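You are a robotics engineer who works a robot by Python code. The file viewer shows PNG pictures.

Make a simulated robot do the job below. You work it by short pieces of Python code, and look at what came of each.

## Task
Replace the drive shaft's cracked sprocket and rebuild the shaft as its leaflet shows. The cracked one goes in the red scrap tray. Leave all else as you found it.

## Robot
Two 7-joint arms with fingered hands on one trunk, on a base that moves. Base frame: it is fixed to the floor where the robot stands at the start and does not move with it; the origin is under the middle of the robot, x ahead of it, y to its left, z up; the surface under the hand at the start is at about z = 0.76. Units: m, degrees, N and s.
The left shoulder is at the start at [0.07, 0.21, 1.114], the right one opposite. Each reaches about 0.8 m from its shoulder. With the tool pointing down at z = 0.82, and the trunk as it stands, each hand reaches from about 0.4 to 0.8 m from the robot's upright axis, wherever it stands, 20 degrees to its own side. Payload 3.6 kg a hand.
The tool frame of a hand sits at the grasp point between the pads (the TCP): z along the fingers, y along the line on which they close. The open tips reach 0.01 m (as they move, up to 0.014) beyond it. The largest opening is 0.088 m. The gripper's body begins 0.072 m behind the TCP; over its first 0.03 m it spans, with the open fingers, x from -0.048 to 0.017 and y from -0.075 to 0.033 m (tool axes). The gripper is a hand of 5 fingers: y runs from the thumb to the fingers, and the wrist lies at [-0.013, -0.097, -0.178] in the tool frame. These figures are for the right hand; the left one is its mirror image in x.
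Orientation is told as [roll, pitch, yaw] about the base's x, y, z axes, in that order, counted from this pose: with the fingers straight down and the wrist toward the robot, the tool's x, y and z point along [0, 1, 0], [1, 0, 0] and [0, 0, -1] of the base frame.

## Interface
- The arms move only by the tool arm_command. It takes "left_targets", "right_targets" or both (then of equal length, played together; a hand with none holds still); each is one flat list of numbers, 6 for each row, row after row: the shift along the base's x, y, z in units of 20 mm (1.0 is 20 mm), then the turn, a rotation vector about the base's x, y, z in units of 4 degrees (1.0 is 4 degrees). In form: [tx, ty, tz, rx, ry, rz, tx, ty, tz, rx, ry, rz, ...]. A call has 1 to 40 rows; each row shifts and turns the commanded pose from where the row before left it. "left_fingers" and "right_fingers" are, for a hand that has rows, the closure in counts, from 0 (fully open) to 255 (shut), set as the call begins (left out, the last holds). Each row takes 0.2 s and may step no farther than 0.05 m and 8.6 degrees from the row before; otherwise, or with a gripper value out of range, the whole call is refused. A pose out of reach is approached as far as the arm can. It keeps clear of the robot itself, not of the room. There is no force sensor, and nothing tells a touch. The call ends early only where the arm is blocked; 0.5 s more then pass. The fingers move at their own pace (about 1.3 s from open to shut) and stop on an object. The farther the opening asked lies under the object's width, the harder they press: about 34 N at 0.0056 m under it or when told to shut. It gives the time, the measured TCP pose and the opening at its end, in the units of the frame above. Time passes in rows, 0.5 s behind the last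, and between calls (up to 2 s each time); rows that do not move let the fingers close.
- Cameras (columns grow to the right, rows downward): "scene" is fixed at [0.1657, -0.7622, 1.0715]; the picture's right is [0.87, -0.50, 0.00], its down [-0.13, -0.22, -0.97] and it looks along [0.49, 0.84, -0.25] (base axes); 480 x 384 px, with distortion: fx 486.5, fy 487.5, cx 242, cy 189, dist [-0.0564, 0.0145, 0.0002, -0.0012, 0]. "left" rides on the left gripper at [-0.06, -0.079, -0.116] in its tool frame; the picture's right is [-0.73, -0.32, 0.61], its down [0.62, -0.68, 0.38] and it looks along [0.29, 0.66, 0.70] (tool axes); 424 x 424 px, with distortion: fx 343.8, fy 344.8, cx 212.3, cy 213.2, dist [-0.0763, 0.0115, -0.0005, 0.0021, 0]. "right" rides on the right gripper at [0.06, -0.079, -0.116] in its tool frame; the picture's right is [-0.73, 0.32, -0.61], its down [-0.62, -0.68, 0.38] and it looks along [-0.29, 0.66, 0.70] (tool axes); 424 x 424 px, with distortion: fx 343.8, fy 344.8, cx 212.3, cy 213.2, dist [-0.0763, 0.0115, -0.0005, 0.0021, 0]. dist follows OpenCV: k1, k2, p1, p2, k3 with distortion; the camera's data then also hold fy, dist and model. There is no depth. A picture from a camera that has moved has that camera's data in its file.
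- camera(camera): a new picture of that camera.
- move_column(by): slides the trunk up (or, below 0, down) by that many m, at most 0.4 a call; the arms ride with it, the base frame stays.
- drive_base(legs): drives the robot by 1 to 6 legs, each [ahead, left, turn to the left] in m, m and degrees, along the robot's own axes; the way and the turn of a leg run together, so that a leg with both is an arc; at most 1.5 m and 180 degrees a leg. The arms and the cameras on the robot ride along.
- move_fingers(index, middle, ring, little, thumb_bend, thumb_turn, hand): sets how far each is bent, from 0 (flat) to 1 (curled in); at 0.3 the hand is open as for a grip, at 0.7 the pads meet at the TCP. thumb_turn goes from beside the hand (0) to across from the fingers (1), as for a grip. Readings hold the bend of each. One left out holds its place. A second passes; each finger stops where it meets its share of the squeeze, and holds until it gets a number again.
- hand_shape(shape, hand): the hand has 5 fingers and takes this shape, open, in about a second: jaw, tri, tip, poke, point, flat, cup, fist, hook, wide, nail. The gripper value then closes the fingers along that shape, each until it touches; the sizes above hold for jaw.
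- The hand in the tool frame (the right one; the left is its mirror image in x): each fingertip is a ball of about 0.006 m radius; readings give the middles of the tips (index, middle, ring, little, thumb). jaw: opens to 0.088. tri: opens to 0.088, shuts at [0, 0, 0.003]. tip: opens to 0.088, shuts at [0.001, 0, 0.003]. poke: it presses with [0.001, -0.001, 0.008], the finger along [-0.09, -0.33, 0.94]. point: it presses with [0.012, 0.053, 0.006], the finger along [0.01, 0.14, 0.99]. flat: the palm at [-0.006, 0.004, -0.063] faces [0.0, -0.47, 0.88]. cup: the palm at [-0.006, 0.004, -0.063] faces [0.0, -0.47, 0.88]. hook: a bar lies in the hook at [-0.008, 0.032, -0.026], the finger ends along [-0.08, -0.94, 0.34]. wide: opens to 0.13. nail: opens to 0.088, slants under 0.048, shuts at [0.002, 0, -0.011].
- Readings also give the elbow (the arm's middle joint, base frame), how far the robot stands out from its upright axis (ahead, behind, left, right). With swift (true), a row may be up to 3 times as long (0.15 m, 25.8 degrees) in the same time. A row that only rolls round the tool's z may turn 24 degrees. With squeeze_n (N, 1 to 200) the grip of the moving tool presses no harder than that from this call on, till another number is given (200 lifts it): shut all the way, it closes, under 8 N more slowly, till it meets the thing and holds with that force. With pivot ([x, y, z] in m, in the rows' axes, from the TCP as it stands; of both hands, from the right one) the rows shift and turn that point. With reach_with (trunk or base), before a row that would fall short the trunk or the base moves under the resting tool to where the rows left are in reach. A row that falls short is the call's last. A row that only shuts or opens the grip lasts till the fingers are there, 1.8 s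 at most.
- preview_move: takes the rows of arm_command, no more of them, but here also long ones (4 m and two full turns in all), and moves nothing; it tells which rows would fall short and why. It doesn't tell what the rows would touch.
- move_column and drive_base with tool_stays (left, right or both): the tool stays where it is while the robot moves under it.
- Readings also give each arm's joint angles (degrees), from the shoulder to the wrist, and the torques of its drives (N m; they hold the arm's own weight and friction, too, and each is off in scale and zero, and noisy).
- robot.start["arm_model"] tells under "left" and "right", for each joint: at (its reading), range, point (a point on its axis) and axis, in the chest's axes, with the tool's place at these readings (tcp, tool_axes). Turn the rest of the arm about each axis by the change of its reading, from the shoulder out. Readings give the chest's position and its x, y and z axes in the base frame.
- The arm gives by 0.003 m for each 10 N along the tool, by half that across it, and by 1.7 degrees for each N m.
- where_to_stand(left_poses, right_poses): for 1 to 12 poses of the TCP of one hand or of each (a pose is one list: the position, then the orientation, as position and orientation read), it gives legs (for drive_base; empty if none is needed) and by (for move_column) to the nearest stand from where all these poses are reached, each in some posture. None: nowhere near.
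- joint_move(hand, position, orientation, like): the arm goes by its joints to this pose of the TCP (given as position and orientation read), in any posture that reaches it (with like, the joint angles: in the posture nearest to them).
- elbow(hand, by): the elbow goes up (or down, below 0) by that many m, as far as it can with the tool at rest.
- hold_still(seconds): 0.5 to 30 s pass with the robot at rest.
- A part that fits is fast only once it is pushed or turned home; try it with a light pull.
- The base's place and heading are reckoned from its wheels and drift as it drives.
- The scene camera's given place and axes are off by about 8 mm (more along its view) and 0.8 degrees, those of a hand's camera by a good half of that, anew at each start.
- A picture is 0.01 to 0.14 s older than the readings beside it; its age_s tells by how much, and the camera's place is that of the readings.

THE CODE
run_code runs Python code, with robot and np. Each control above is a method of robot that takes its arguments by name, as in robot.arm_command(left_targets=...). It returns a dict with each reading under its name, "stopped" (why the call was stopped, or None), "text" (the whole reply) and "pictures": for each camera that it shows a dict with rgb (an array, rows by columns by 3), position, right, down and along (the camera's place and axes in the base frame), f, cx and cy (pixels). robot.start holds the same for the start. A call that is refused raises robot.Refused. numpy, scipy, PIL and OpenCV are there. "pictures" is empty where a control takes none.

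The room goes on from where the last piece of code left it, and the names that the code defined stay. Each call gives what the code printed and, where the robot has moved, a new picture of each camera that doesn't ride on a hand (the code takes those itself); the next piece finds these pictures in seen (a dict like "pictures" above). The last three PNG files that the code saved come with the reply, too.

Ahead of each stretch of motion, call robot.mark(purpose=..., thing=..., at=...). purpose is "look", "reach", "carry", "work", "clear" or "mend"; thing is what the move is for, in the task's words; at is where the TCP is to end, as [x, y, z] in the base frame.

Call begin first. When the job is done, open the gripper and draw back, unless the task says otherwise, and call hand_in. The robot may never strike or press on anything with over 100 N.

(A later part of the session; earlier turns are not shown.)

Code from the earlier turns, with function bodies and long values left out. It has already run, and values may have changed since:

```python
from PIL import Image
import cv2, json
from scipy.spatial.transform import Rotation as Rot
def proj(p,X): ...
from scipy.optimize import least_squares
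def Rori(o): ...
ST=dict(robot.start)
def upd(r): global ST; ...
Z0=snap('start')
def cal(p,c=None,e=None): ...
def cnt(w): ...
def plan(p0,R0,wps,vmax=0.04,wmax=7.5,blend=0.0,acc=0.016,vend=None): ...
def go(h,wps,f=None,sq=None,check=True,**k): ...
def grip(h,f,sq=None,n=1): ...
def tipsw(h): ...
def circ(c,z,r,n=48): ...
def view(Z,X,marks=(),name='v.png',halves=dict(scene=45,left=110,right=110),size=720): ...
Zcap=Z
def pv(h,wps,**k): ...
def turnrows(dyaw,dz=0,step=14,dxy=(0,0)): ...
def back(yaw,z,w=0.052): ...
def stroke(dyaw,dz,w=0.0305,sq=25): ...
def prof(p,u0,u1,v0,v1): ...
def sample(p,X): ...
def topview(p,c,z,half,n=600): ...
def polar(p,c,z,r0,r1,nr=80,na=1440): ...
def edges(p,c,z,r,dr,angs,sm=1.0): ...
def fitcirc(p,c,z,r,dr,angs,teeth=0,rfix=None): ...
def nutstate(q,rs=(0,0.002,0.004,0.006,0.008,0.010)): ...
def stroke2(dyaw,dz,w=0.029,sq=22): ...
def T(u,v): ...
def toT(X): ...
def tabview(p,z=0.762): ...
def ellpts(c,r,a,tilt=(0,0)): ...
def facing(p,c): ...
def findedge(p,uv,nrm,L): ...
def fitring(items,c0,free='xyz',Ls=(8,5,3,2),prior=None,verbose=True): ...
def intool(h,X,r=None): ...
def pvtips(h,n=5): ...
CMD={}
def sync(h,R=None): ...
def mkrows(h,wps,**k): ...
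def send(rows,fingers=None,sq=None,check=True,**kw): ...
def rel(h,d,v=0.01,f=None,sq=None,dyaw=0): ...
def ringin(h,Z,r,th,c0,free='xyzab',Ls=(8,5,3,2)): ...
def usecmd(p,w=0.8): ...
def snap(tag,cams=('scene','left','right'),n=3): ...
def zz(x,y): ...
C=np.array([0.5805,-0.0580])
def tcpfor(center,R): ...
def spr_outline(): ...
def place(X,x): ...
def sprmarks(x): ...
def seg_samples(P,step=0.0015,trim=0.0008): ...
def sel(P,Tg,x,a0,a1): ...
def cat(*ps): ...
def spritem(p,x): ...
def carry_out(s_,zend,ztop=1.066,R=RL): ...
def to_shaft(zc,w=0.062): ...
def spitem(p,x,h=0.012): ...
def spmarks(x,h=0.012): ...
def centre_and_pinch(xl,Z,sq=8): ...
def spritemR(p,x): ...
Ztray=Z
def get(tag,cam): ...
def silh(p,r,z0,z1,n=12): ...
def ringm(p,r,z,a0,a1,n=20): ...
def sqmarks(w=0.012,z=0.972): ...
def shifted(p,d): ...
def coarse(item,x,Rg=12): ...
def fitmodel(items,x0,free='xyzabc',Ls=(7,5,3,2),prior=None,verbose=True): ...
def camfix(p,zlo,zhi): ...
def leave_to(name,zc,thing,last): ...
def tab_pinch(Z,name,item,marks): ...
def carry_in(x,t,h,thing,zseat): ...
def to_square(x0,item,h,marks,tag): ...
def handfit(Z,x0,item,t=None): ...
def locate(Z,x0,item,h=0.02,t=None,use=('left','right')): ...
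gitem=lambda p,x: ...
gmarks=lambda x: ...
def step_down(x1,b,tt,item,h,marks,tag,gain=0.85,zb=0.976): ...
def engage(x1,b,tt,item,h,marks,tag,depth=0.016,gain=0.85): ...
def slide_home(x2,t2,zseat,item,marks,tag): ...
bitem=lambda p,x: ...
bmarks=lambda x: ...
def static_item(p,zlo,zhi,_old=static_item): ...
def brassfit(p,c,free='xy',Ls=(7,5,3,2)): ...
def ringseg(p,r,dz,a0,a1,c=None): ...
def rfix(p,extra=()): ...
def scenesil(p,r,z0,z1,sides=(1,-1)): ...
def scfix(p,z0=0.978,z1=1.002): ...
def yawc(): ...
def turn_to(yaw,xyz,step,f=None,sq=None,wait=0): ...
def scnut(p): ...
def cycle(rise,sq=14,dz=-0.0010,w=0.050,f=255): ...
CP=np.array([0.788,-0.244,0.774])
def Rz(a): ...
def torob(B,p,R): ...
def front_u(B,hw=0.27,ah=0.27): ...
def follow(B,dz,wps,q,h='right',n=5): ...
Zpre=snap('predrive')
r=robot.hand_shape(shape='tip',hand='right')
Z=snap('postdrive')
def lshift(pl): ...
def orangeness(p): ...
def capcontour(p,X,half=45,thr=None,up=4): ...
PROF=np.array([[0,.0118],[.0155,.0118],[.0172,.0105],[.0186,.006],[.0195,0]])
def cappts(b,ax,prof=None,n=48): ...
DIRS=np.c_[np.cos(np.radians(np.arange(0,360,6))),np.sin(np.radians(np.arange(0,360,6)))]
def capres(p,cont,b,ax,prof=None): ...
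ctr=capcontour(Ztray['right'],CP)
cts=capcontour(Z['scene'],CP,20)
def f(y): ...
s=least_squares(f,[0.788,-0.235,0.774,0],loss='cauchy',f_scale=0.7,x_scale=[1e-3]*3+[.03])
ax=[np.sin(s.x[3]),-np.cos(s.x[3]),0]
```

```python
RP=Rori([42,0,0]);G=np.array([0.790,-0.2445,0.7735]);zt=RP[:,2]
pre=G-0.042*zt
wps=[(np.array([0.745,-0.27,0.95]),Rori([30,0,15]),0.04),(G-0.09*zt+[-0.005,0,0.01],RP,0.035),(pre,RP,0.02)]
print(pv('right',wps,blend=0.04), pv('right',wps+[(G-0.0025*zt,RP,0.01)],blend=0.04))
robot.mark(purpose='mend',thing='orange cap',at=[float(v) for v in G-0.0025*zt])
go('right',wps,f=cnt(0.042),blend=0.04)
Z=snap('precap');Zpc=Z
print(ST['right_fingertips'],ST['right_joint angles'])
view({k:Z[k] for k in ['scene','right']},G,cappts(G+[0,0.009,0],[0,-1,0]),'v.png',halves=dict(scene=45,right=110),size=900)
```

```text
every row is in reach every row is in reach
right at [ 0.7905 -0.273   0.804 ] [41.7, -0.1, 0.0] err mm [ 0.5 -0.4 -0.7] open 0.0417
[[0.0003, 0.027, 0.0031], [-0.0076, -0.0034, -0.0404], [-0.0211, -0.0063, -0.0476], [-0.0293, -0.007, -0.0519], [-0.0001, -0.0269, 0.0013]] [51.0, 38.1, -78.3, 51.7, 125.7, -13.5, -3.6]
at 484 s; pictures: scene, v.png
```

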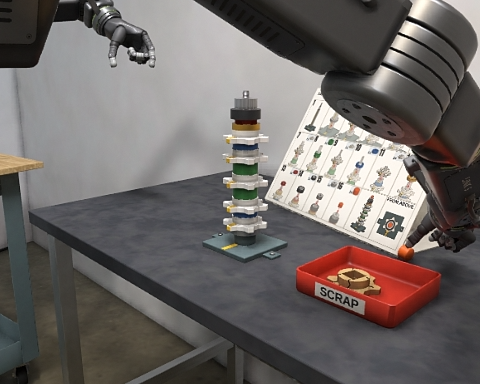

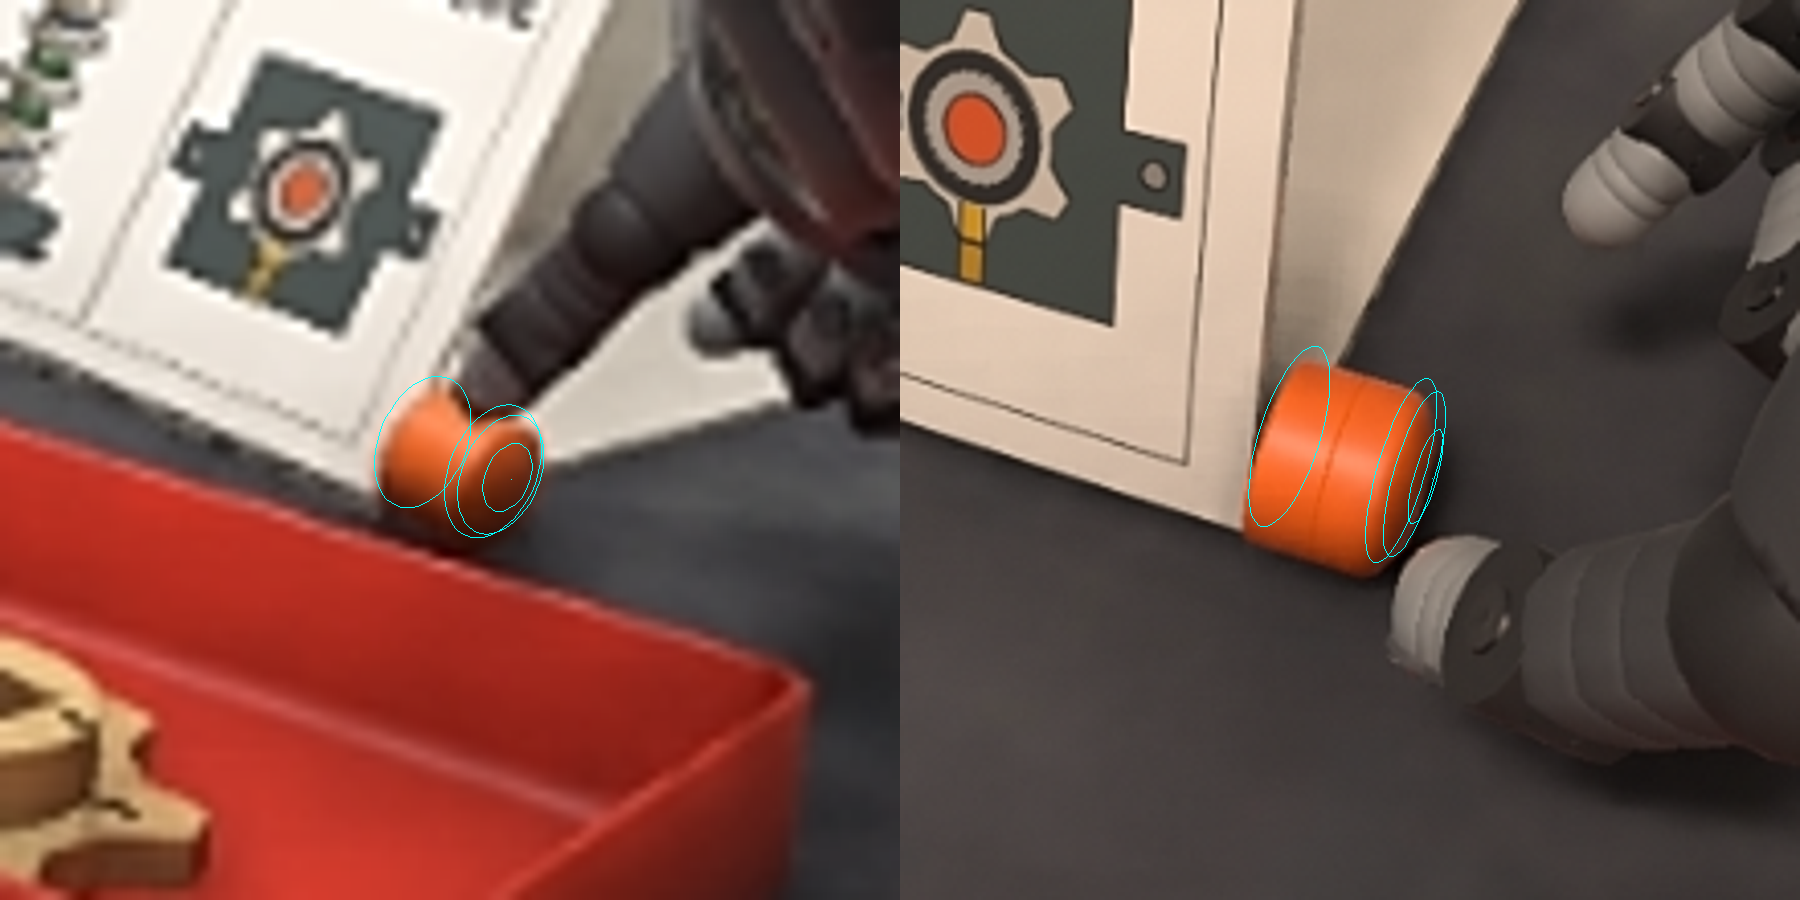

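```python
pr=Z['right'];ctr=capcontour(pr,G,50)
def fitcap(p,ctr,b0,z=None,mask=None,free_r=False):
    def f(y):
        ax=[np.sin(y[3]),-np.cos(y[3]),0];b=y[:3].copy()
        if z is not None: b[2]=z
        pf=PROF*[y[4],1]
        return capres(p,ctr,b,ax,pf)
    s=least_squares(f,[*b0,0,1],loss='cauchy',f_scale=0.7,x_scale=[1e-3]*3+[.03,.03]);print(s.x,np.degrees(s.x[3]).round(1),np.median(np.abs(s.fun)).round(2));return s.x
for z in [None,0.770,0.772,0.774]: y=fitcap(pr,ctr,G+[0,0.009,0],z)
y=fitcap(pr,ctr,G+[0,0.009,0],0.772);y[2]=0.772
def ballmarks(p,X,r=0.006):
    c=cal(p)['position'];d=X-c;d/=np.linalg.norm(d);return cappts(X,d,np.array([[0,r]]))[0]
TW=tipsw('right');print(TW)
tw=CMD['right'][0]+np.array(ST['right_fingertips'])@CMD['right'][1].T
view({'right':pr},G+[0,-0.015,0.01],cappts(y[:3],[np.sin(y[3]),-np.cos(y[3]),0],PROF*[y[4],1])+[ballmarks(pr,tw[0]),ballmarks(pr,tw[4]),ballmarks(pr,tw[1])],'v.png',halves=dict(scene=45,right=90),size=900)
ps=Z['scene']
view({'scene':ps},G+[0,-0.03,0.02],cappts(y[:3],[np.sin(y[3]),-np.cos(y[3]),0],PROF*[y[4],1])+[ballmarks(ps,t) for t in tw],'w.png',halves=dict(scene=45,right=90),size=900)
```

```text
[ 0.7879 -0.235   0.7723  0.0214  0.9896] 1.2 0.23
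[ 0.789  -0.2339  0.7811  0.0321  1.0234] 1.8 0.28
[ 0.788  -0.2348  0.7768  0.0229  0.9944] 1.3 0.22
[ 0.7871 -0.2358  0.7757  0.0158  0.9645] 0.9 0.3
[ 0.788  -0.2348  0.7768  0.0229  0.9944] 1.3 0.22
[[ 0.8175 -0.2707  0.8019]
 [ 0.7871 -0.3055  0.8291]
 [ 0.7842 -0.3204  0.8255]
 [ 0.7835 -0.3294  0.8232]
 [ 0.7636 -0.2722  0.8029]]
at 484 s; pictures: v.png, w.png
```

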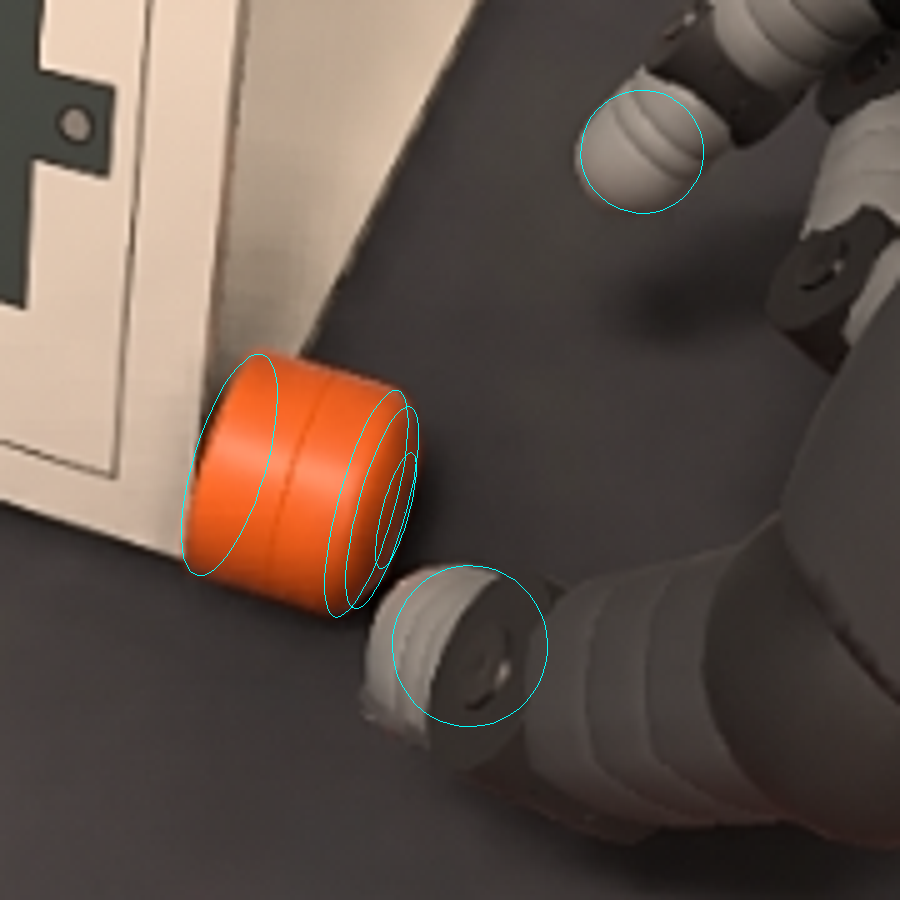

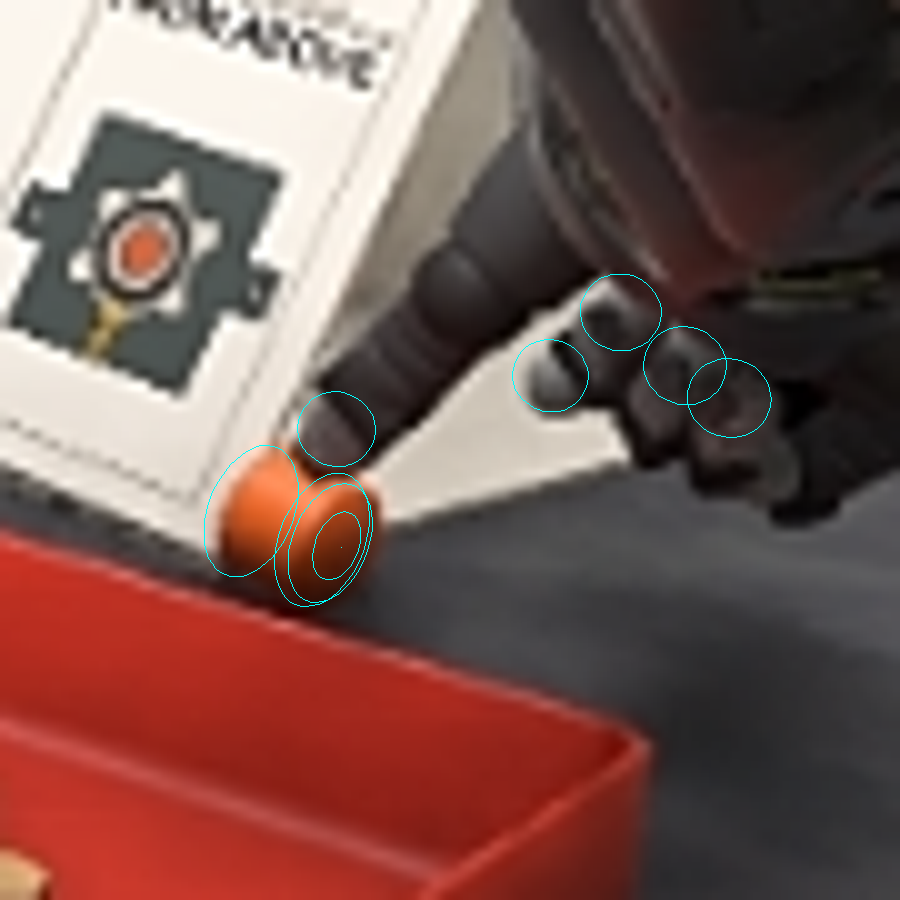

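```python
RP=Rori([42,0,1.3]);zt=RP[:,2];G=np.array([0.7882,-0.2445,0.7724])
go('right',[(G-0.016*zt,RP,0.012),(G-0.0025*zt,RP,0.005)],f=cnt(0.036))
Z=snap('atcap2',('scene','right'));pr=Z['right'];ps=Z['scene']
tw=CMD['right'][0]+np.array(ST['right_fingertips'])@CMD['right'][1].T;print(tw,ST['right_joint torques'])
cm=cappts([0.788,-0.2348,0.7722],[0.023,-1,0])
view({'right':pr},G,cm+[ballmarks(pr,tw[0]),ballmarks(pr,tw[4])],'v.png',halves=dict(scene=45,right=90),size=900)
view({'scene':ps},G+[0,-0.02,0.01],cm+[ballmarks(ps,t) for t in tw],'w.png',halves=dict(scene=45,right=90),size=900)
```

```text
right at [ 0.7871 -0.2456  0.7741] [42.1, -0.1, 1.2] err mm [-1.1  0.6 -0.2] open 0.0367
[[ 0.8124 -0.2437  0.7718]
 [ 0.7856 -0.2789  0.7992]
 [ 0.783  -0.2938  0.7955]
 [ 0.7825 -0.3028  0.7932]
 [ 0.7634 -0.2455  0.7735]] [12.67, 2.92, 3.4, 1.3, 0.09, 0.29, 0.01]
at 486 s; pictures: scene, v.png, w.png
```

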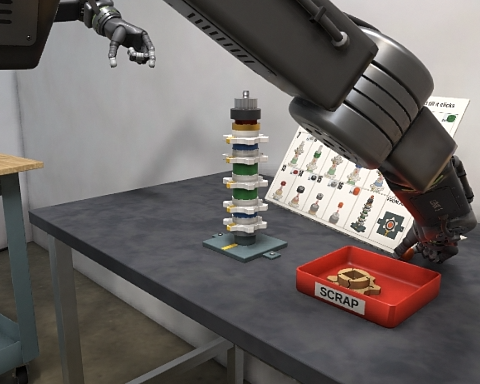

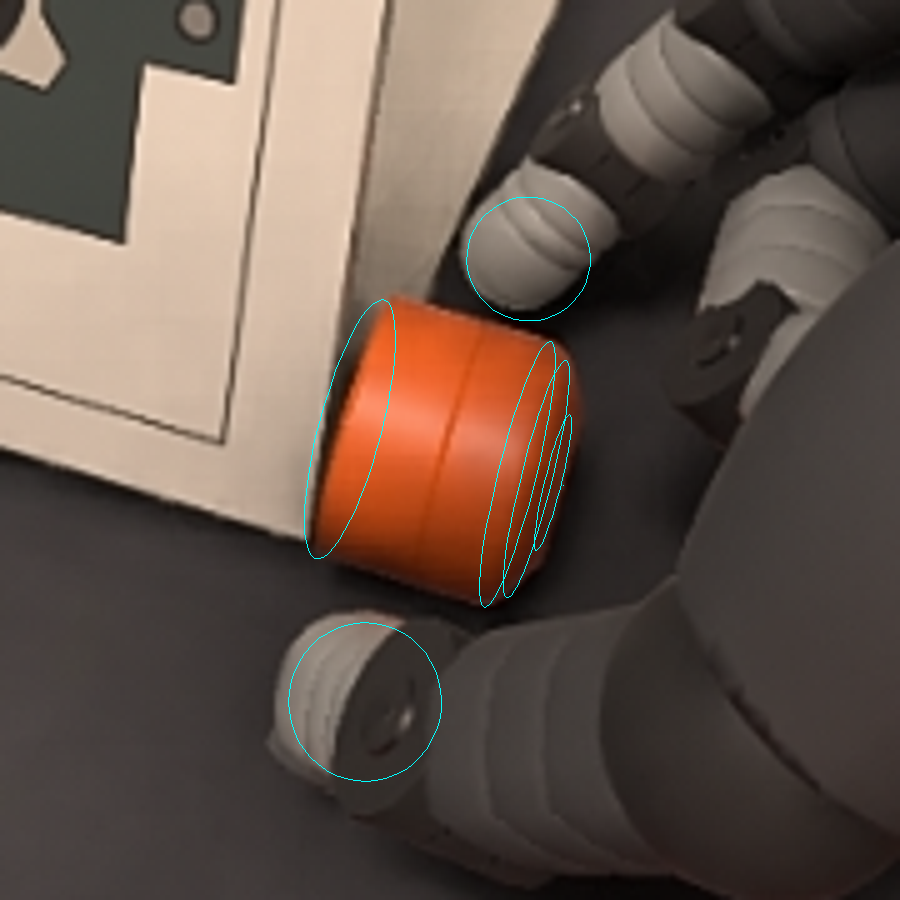

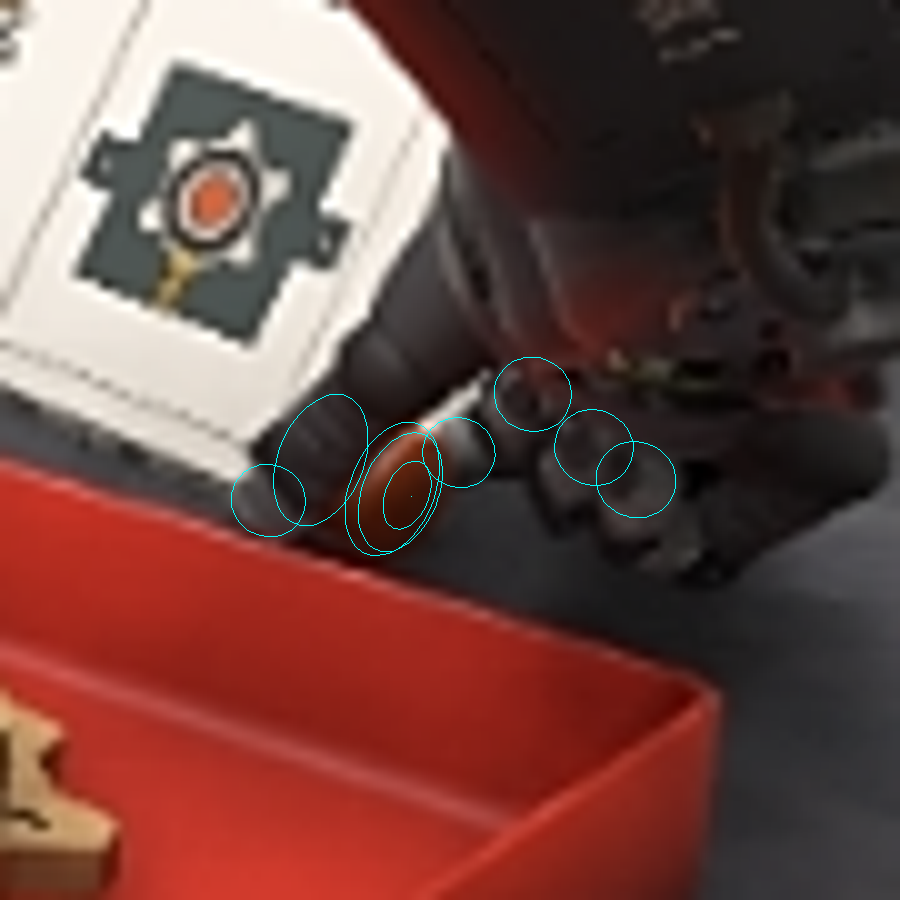

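```python
grip('right',255,7)
Z=snap('cap_pinched',('scene','right'));Zcp=Z;pr=Z['right']
tw=CMD['right'][0]+np.array(ST['right_fingertips'])@CMD['right'][1].T;print(tw,ST['right_joint torques'])
view({'right':pr},G,cm+[ballmarks(pr,tw[0]),ballmarks(pr,tw[4])],'v.png',halves=dict(scene=45,right=90),size=900)
```

```text
right grip 0.0192 [0.787, -0.2458, 0.7741] [42.0, -0.1, 1.3] [[0.0003, 0.014, 0.003], [-0.0083, -0.0035, -0.0462], [-0.0209, -0.006, -0.0503], [-0.0302, -0.0073, -0.0561], [-0.0002, -0.0163, 0.0013]]
[[ 0.8022 -0.2436  0.7722]
 [ 0.7856 -0.2833  0.803 ]
 [ 0.7834 -0.2955  0.7977]
 [ 0.7823 -0.3063  0.7957]
 [ 0.7719 -0.2458  0.7732]] [12.75, 2.97, 3.41, 1.43, 0.1, 0.22, -0.03]
at 487 s; pictures: scene, v.png
```

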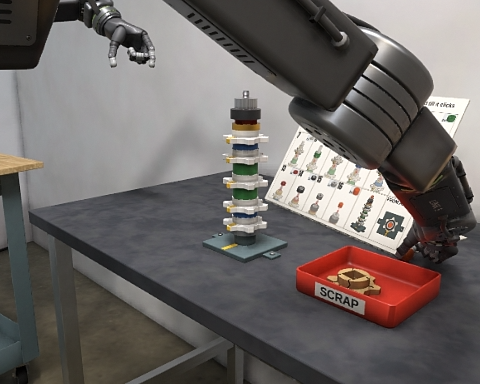

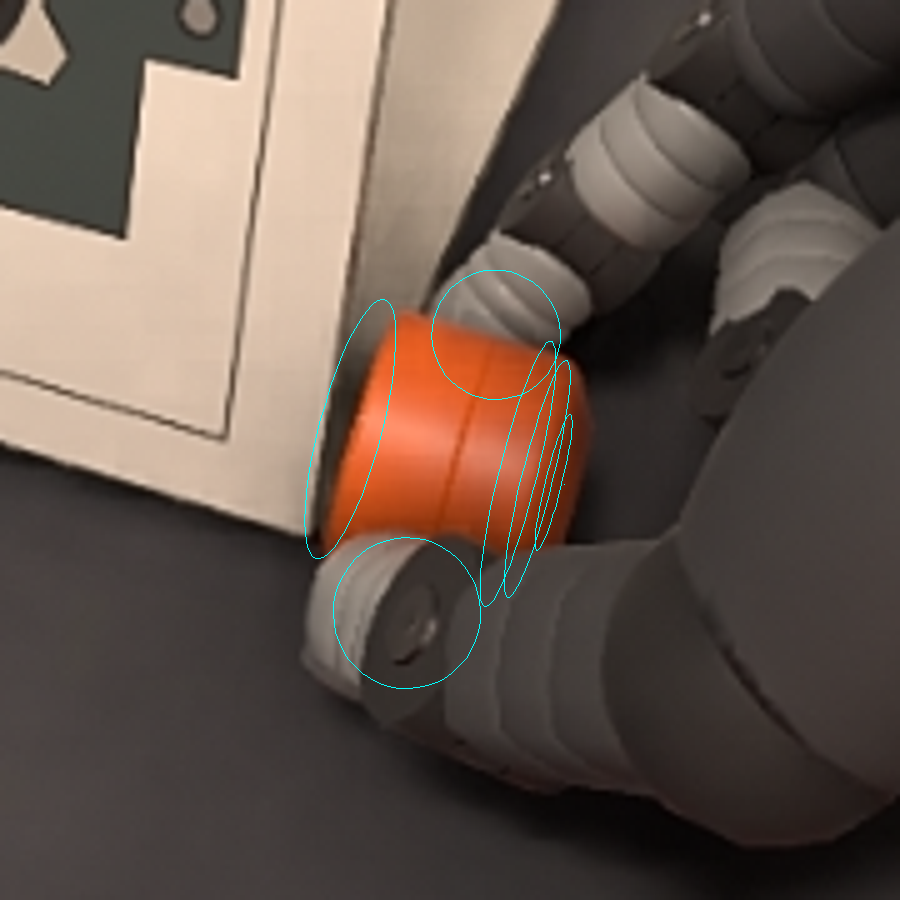

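```python
p,R=CMD['right']
go('right',[(p+[0,-0.006,0.010],R,0.006),(p+[0,-0.016,0.04],R,0.012)],blend=0.006)
Z=snap('cap_lift',('scene','right'));Zcl=Z;pr=Z['right']
def capintool(pr,y0=None,verbose=True,thr=None):
    """cap's open-end centre and axis (open end -> dome) in the tool frame, from the right picture; thumb side left out"""
    P0=np.array(pr['st']['right_position']);R0=Rori(pr['st']['right_orientation'])
    ct=capcontour(pr,P0,60,thr)
    return P0,R0,ct
P0,R0,ct=capintool(pr)
Image.fromarray(np.hstack([Zcp['right']['rgb'][130:330,130:330],pr['rgb'][130:330,130:330]])).resize((1800,900),Image.BICUBIC).save('v.png')
print(ST['right_fingertips'])
```

```text
right at [ 0.7897 -0.2619  0.8137] [42.0, -0.1, 1.3] err mm [ 1.5  0.3 -0.6] open 0.0189
[[-0.0003, 0.0149, 0.0041], [-0.0074, -0.0028, -0.045], [-0.021, -0.0047, -0.0509], [-0.0311, -0.0059, -0.057], [-0.0002, -0.0163, 0.0013]]
at 489 s; pictures: scene, v.png
```

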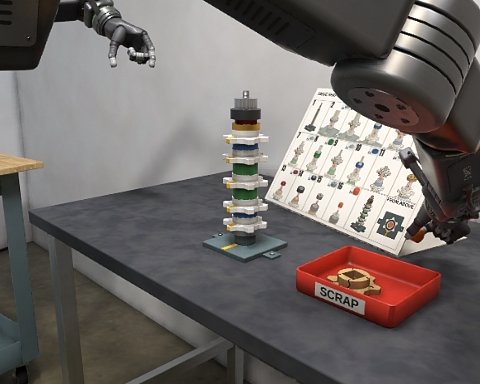

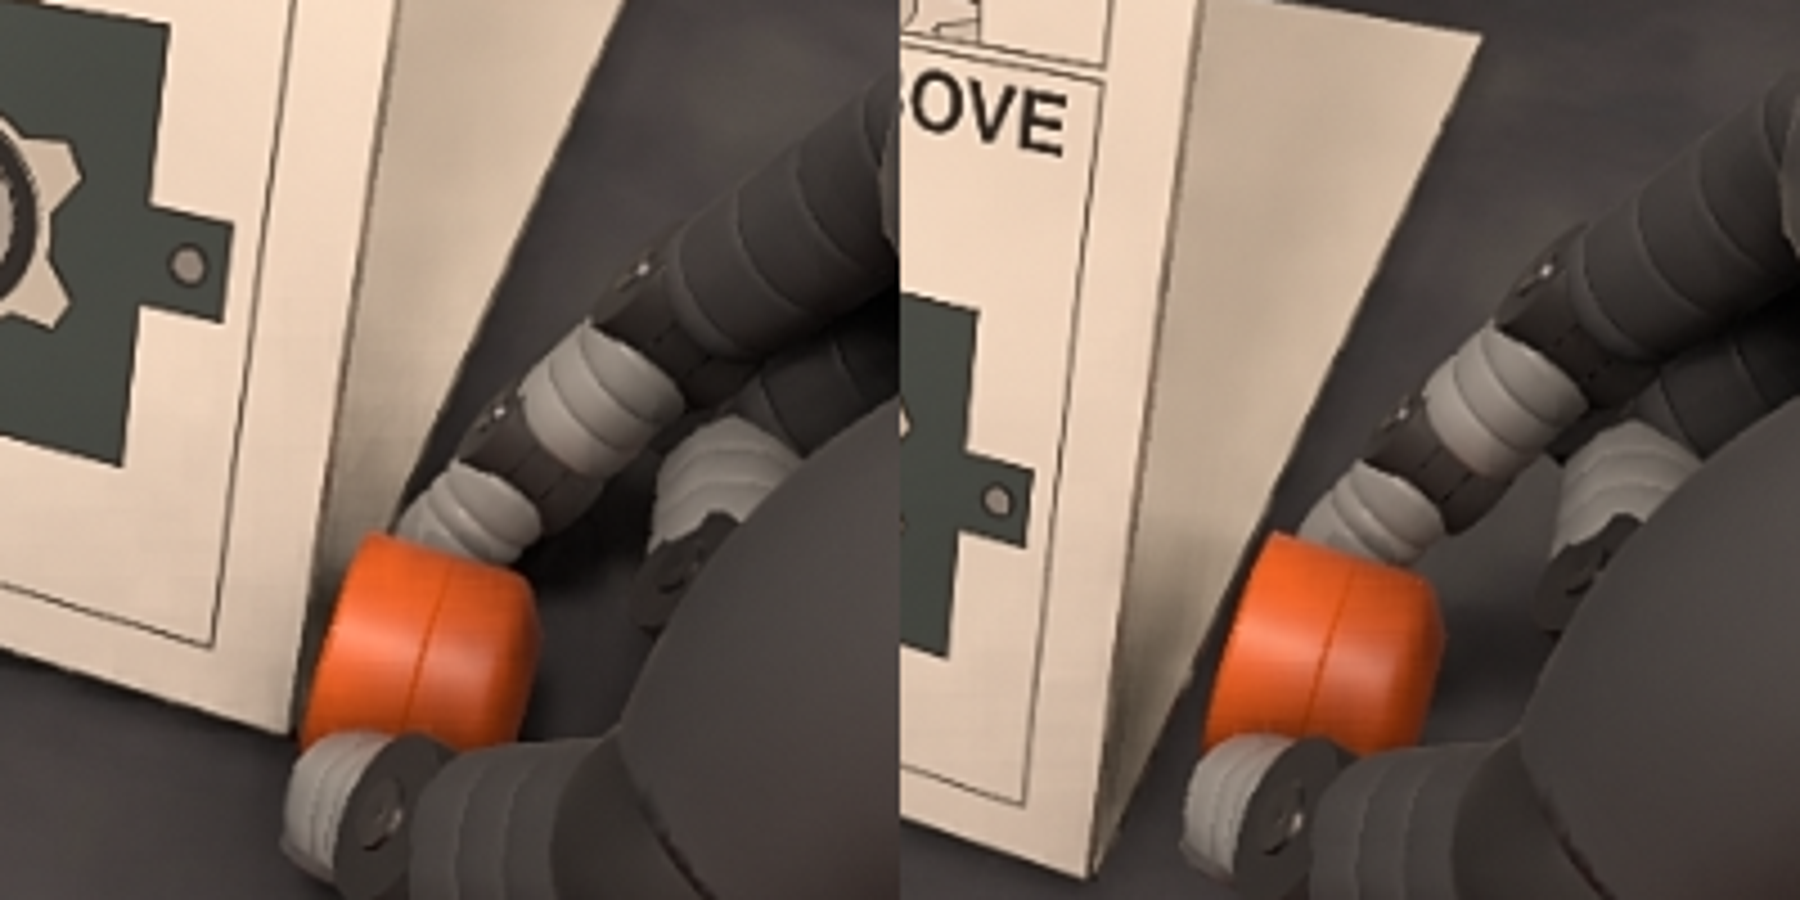

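```python
RQ=Rori([-48,0,88]);bt=np.array([0.0064,-0.001,0.0084]);print(RQ@[0.743,0,0.669],RQ@bt)
C2=C+[0.001,0.001]
Tq=np.r_[C2,1.0362+0.010]-RQ@bt
wps=[(np.array([0.74,-0.27,0.95]),Rori([22,0,20]),0.035),(np.array([0.63,-0.15,1.085]),Rori([-28,0,68]),0.035),(Tq+[0,-0.004,0.028],RQ,0.025),(Tq,RQ,0.008)]
ps_=plan(*CMD['right'],wps,blend=0.04)
camz=[(p+R@[0.06,-0.079,-0.116]) for p,R in ps_]
print(min(np.linalg.norm(c[:2]-C)+10*max(0,c[2]-1.07) for c in camz),len(ps_))
print(pv('right',wps+[(Tq-[0,0,0.02],RQ,0.005)],blend=0.04))
r=robot.preview_move(right_targets=[float(x) for x in mkrows('right',wps,blend=0.04).ravel()]);print(r['text'])
```

```text
[-0.      0.     -0.9998] [ 0.0019 -0.0011 -0.0104]
0.24669262110480145 22
every row is in reach
every row is in reach
right fingertips at the last pose, as now bent (base frame): [[0.583, -0.042, 1.054], [0.551, -0.059, 1.093], [0.555, -0.061, 1.107], [0.558, -0.062, 1.118], [0.58, -0.074, 1.055]]
at 489 s; pictures: scene
```

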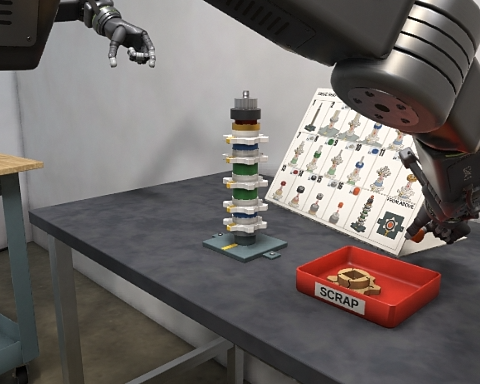

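```python
robot.mark(purpose='carry',thing='orange cap',at=[float(v) for v in Tq-[0,0,0.016]])
go('right',wps,blend=0.04,wmax=6.5)
Z=snap('cap_over');Zco=Z
print(ST['right_fingertips'],ST['right_joint angles'],ST['right_joint torques'])
view(Z,[*C,1.04],cappts([*C,1.0462],[0,0,1])+[circ(C,1.0362,.0049),circ(C,1.025,.0184)],'v.png',halves=dict(scene=25,left=50,right=110))
```

```text
right at [ 0.5796 -0.0553  1.0589] [-47.8, -0.1, 88.3] err mm [0.  0.6 2.3] open 0.0174
[[0.0001, 0.013, 0.0024], [-0.0067, -0.0019, -0.0498], [-0.0214, -0.0032, -0.0556], [-0.0313, -0.0054, -0.0598], [-0.0001, -0.0156, 0.0017]] [112.1, 20.6, -121.3, 124.3, 26.0, -55.6, 45.6] [11.78, -0.04, 4.73, -1.63, -0.56, -0.1, 0.04]
at 495 s; pictures: scene
```

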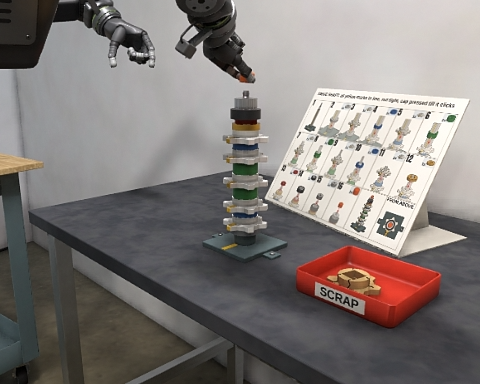

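View /workdir/runs/start0/v.png

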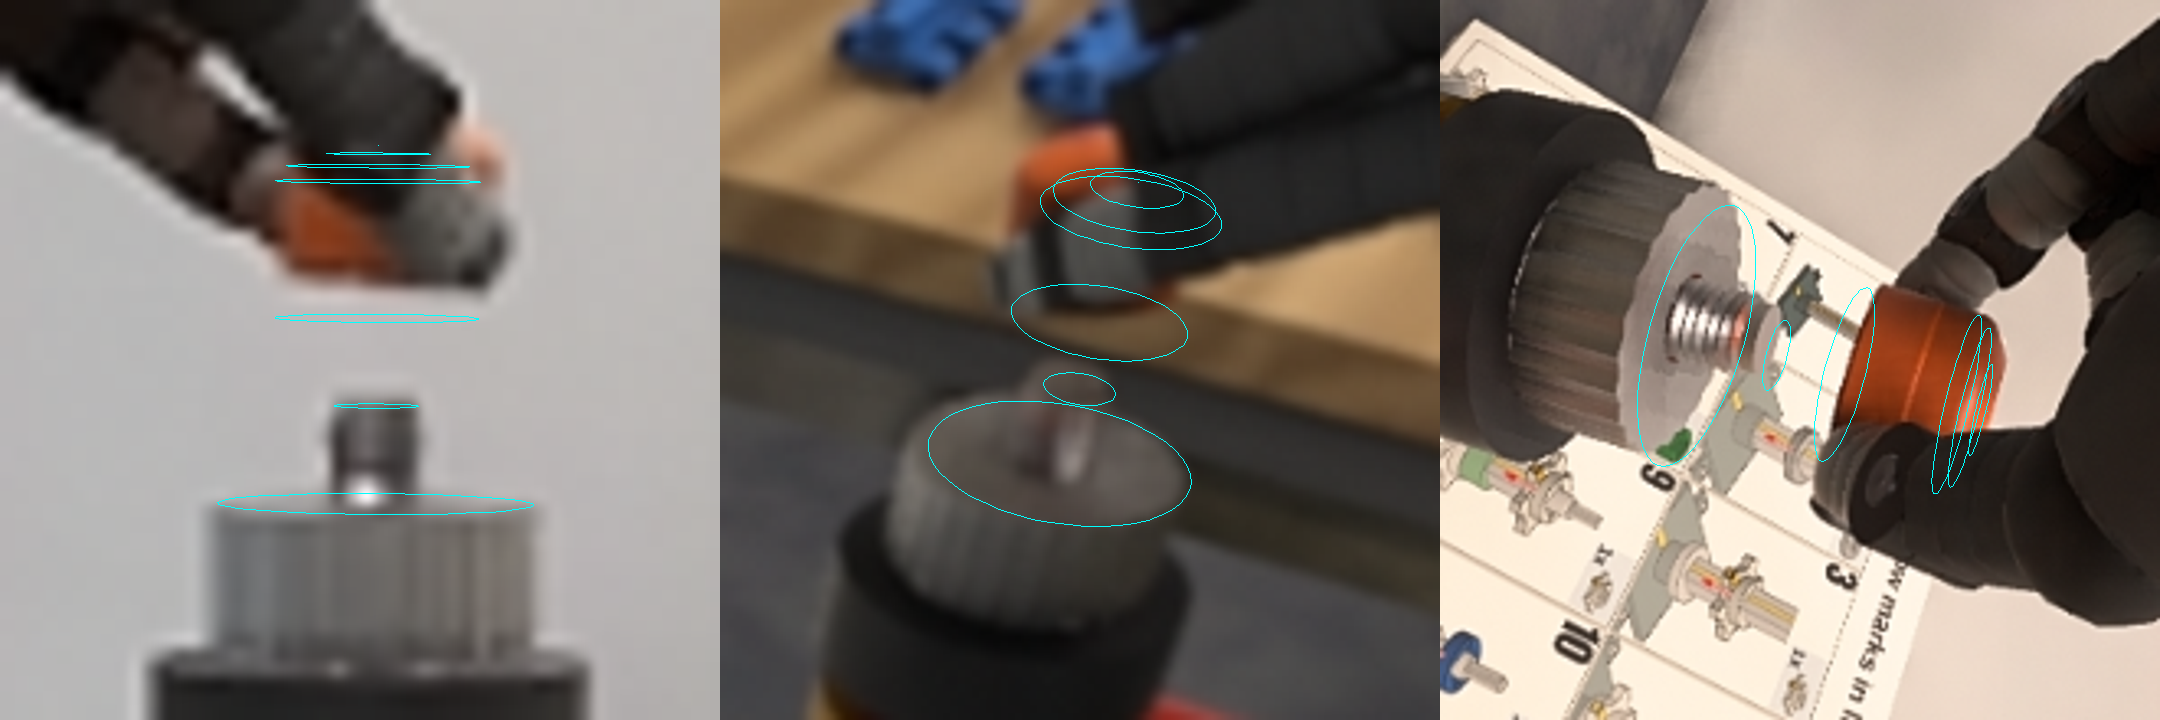

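```python
def fixall(Z):
    out={}
    pr=Z['right'];it=(pr,*cat(ringseg(pr,.0184,1.025,-90,90),ringseg(pr,.0184,1.025,90,140),ringseg(pr,.0184,1.025,-140,-90),scenesil(pr,.0186,1.011,1.023),scenesil(pr,.0255,0.994,1.006),ringseg(pr,.0255,0.9914,-60,60)))
    x=np.r_[C,0,0,0,0];x[:3]+=coarse(it,x,14);x=fitmodel([it],x,'xyz',Ls=(3,2,1.5),prior=[.001]*6);out['right']=shifted(pr,-(x[:3]-np.r_[C,0]))
    pl=Z['left'];x=lshift(pl);out['left']=shifted(pl,-(x[:3]-np.r_[C,0]))
    ps=Z['scene'];it=(ps,*cat(scenesil(ps,.0186,1.012,1.023),scenesil(ps,.0255,0.994,1.004)));x=fitmodel([it],np.r_[C,0,0,0,0],'xy',Ls=(4,4),prior=[.001]*6);out['scene']=shifted(ps,-(x[:3]-np.r_[C,0]))
    return out
F=fixall(Z)
ref=[circ(C,1.0362,.0049),circ(C,1.025,.0184),circ(C,1.0084,.0255)]
b0=np.r_[C+[0.003,0.001],1.0505]
view(F,[*C,1.045],cappts(b0,[0,0,1])+ref,'v.png',halves=dict(scene=18,left=40,right=85))
```

```text
fit d(mm) [-2.5  0.6] xyz [ 0.578  -0.0574 -0.0025] tilt [0. 0.] yaw-TY -14.2 med px 0.17
fit d(mm) [1.5 0.8] xyz [ 0.582  -0.0572  0.0004] tilt [0. 0.] yaw-TY -14.2 med px 0.21
fit d(mm) [-0.3  0.2] xyz [ 0.5802 -0.0578  0.    ] tilt [0. 0.] yaw-TY -14.2 med px 0.03
at 495 s; pictures: none, as the robot has not moved
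```

View /workdir/runs/start0/v.png

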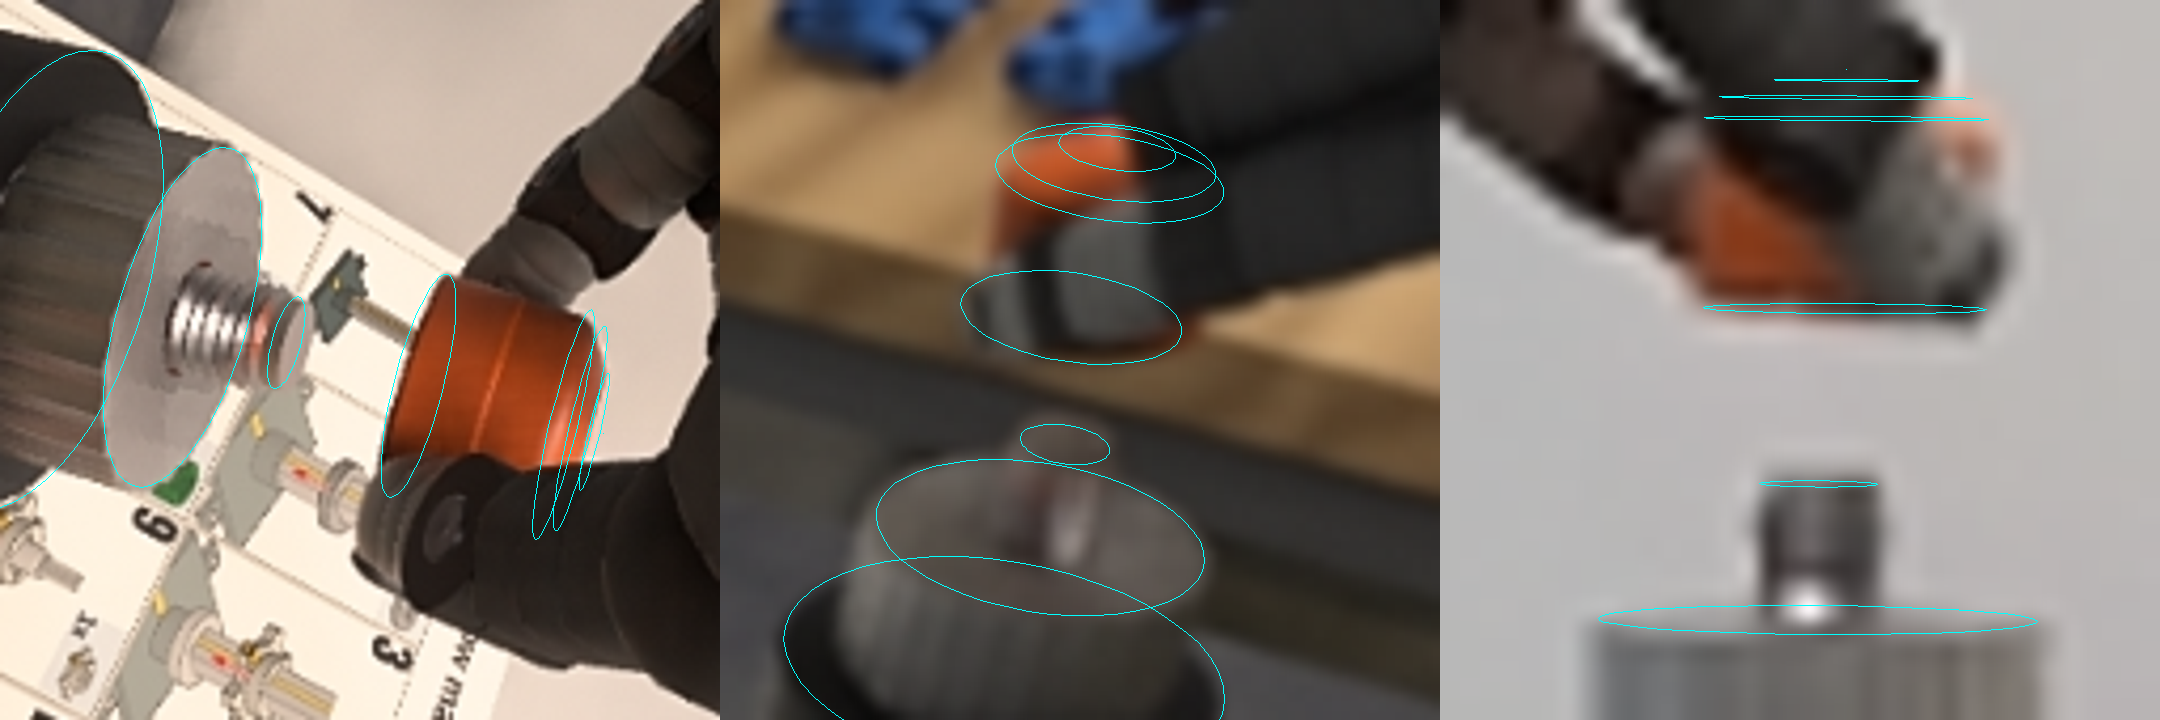

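```python
Zc=snap('cap_over_b',n=8)
def crop(p,b=(180,230,270,320),s=8): return Image.fromarray(p['rgb'][b[1]:b[3],b[0]:b[2]]).resize(((b[2]-b[0])*s,(b[3]-b[1])*s),Image.BICUBIC)
W=Image.new('RGB',(2160,720))
for i,p in enumerate([Zcp['right'],Zcl['right'],Zc['right']]): W.paste(crop(p,(180,232,270,322)),(720*i,0))
W.save('v.png')
```

```text
at 495 s; pictures: none, as the robot has not moved
```

View /workdir/runs/start0/v.png

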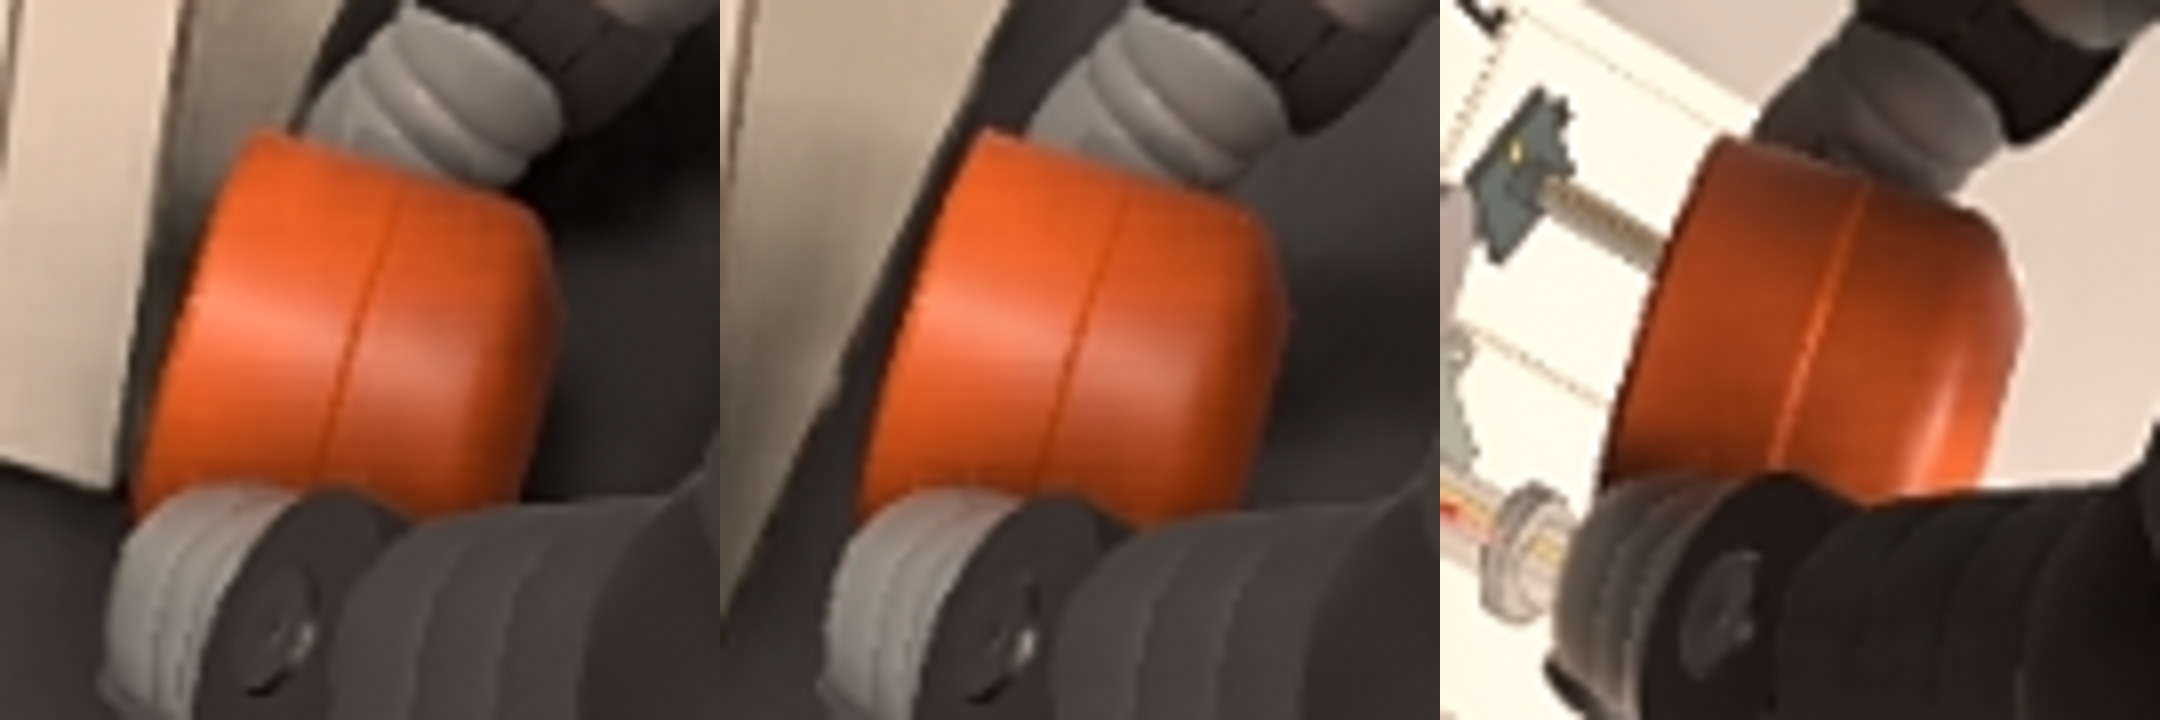

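```python
F=fixall(Zc)
pr,pl,ps=F['right'],F['left'],F['scene']
for p in (pr,pl,ps): print(p['cam'],cal(p)['position'],facing(p,C))
RC=0.0117
def seg(p,r,z0,z1,side): return scenesil(p,r,z0,z1,sides=(side,))
# which side is which
for p in (pr,pl,ps):
    for s_ in (1,-1): print(p['cam'],s_,proj(cal(p),place(seg(p,RC,0.002,0.014,s_)[0],np.r_[b0,0,0,0])).mean(0))
for a in (-60,0,60): print(a,[proj(cal(p),place(ringseg(p,RC,0,a,a+1)[0],np.r_[b0,0,0,0])).mean(0) for p in (pr,pl,ps)])
```

```text
fit d(mm) [-2.5  0.6] xyz [ 0.578  -0.0574 -0.0025] tilt [0. 0.] yaw-TY -14.2 med px 0.17
fit d(mm) [1.5 0.8] xyz [ 0.582  -0.0572  0.0004] tilt [0. 0.] yaw-TY -14.2 med px 0.21
fit d(mm) [-0.3  0.2] xyz [ 0.5802 -0.0578  0.    ] tilt [0. 0.] yaw-TY -14.2 med px 0.03
right [ 0.4547 -0.1333  1.0836] -149.11128574163732
left [0.4204 0.2646 1.202 ] 116.39580366888666
scene [ 0.1618 -0.771   1.0788] -120.42139268538145
right 1 [219.1909 305.7895]
right -1 [232.501  252.7887]
left 1 [379.9805  68.9837]
left -1 [355.3785  64.9242]
scene 1 [253.7987  77.086 ]
scene -1 [239.7564  76.9889]
-60 [array([211.8932, 250.6518]), array([354.2576,  75.2866]), array([240.6708,  82.0148])]
0 [array([202.7449, 273.2503]), array([364.0976,  79.516 ]), array([246.8195,  82.179 ])]
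60 [array([199.8115, 297.5   ]), array([375.4466,  78.8701]), array([252.8885,  82.0959])]
at 495 s; pictures: none, as the robot has not moved
```

```python
def capitems(F,RC=0.0117):
    pr,pl,ps=F['right'],F['left'],F['scene']
    return [(pr,*cat(seg(pr,RC,0.001,0.007,-1),seg(pr,RC,0.009,0.015,-1),ringseg(pr,RC,0,-65,25))),
            (pl,*cat(seg(pl,RC,0.007,0.014,-1),ringseg(pl,RC,0,50,85),ringseg(pl,0.0108,0.0168,-150,-95))),
            (ps,*cat(seg(ps,RC,0.0005,0.004,-1),seg(ps,RC,0.0125,0.0155,1),ringseg(ps,RC,0,-50,0)))]
for RC in (0.0115,0.0118,0.012):
    its=capitems(F,RC)
    xc=fitmodel(its,np.r_[C+[0.0022,0.0002],1.0503,0,0,0],'xyz',Ls=(3,2.5,2))
    xt=fitmodel(its,xc,'xyzab',Ls=(2.5,2,2))
axc=Rot.from_rotvec([xt[3],xt[4],0]).apply([0,0,1])
view(F,[*C,1.053],cappts(xt[:3],axc)+cappts(xt[:3],axc,np.array([[0.0082,.0118]]))+ref,'v.png',halves=dict(scene=15,left=30,right=60))
```

```text
fit d(mm) [ 2.  -0.1] xyz [ 0.5825 -0.0581  1.0512] tilt [0. 0.] yaw-TY -14.2 med px 0.23
fit d(mm) [1.6 0.2] xyz [ 0.5821 -0.0578  1.0507] tilt [0.4 3.6] yaw-TY -14.2 med px 0.10
fit d(mm) [ 2.  -0.3] xyz [ 0.5825 -0.0583  1.0512] tilt [0. 0.] yaw-TY -14.2 med px 0.21
fit d(mm) [ 1.5 -0.3] xyz [ 0.582  -0.0583  1.0508] tilt [0.2 3.7] yaw-TY -14.2 med px 0.10
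fit d(mm) [ 1.9 -0.5] xyz [ 0.5824 -0.0585  1.0513] tilt [0. 0.] yaw-TY -14.2 med px 0.23
fit d(mm) [ 1.5 -0.6] xyz [ 0.582  -0.0586  1.0508] tilt [-0.1  3.6] yaw-TY -14.2 med px 0.12
at 495 s; pictures: none, as the robot has not moved
```

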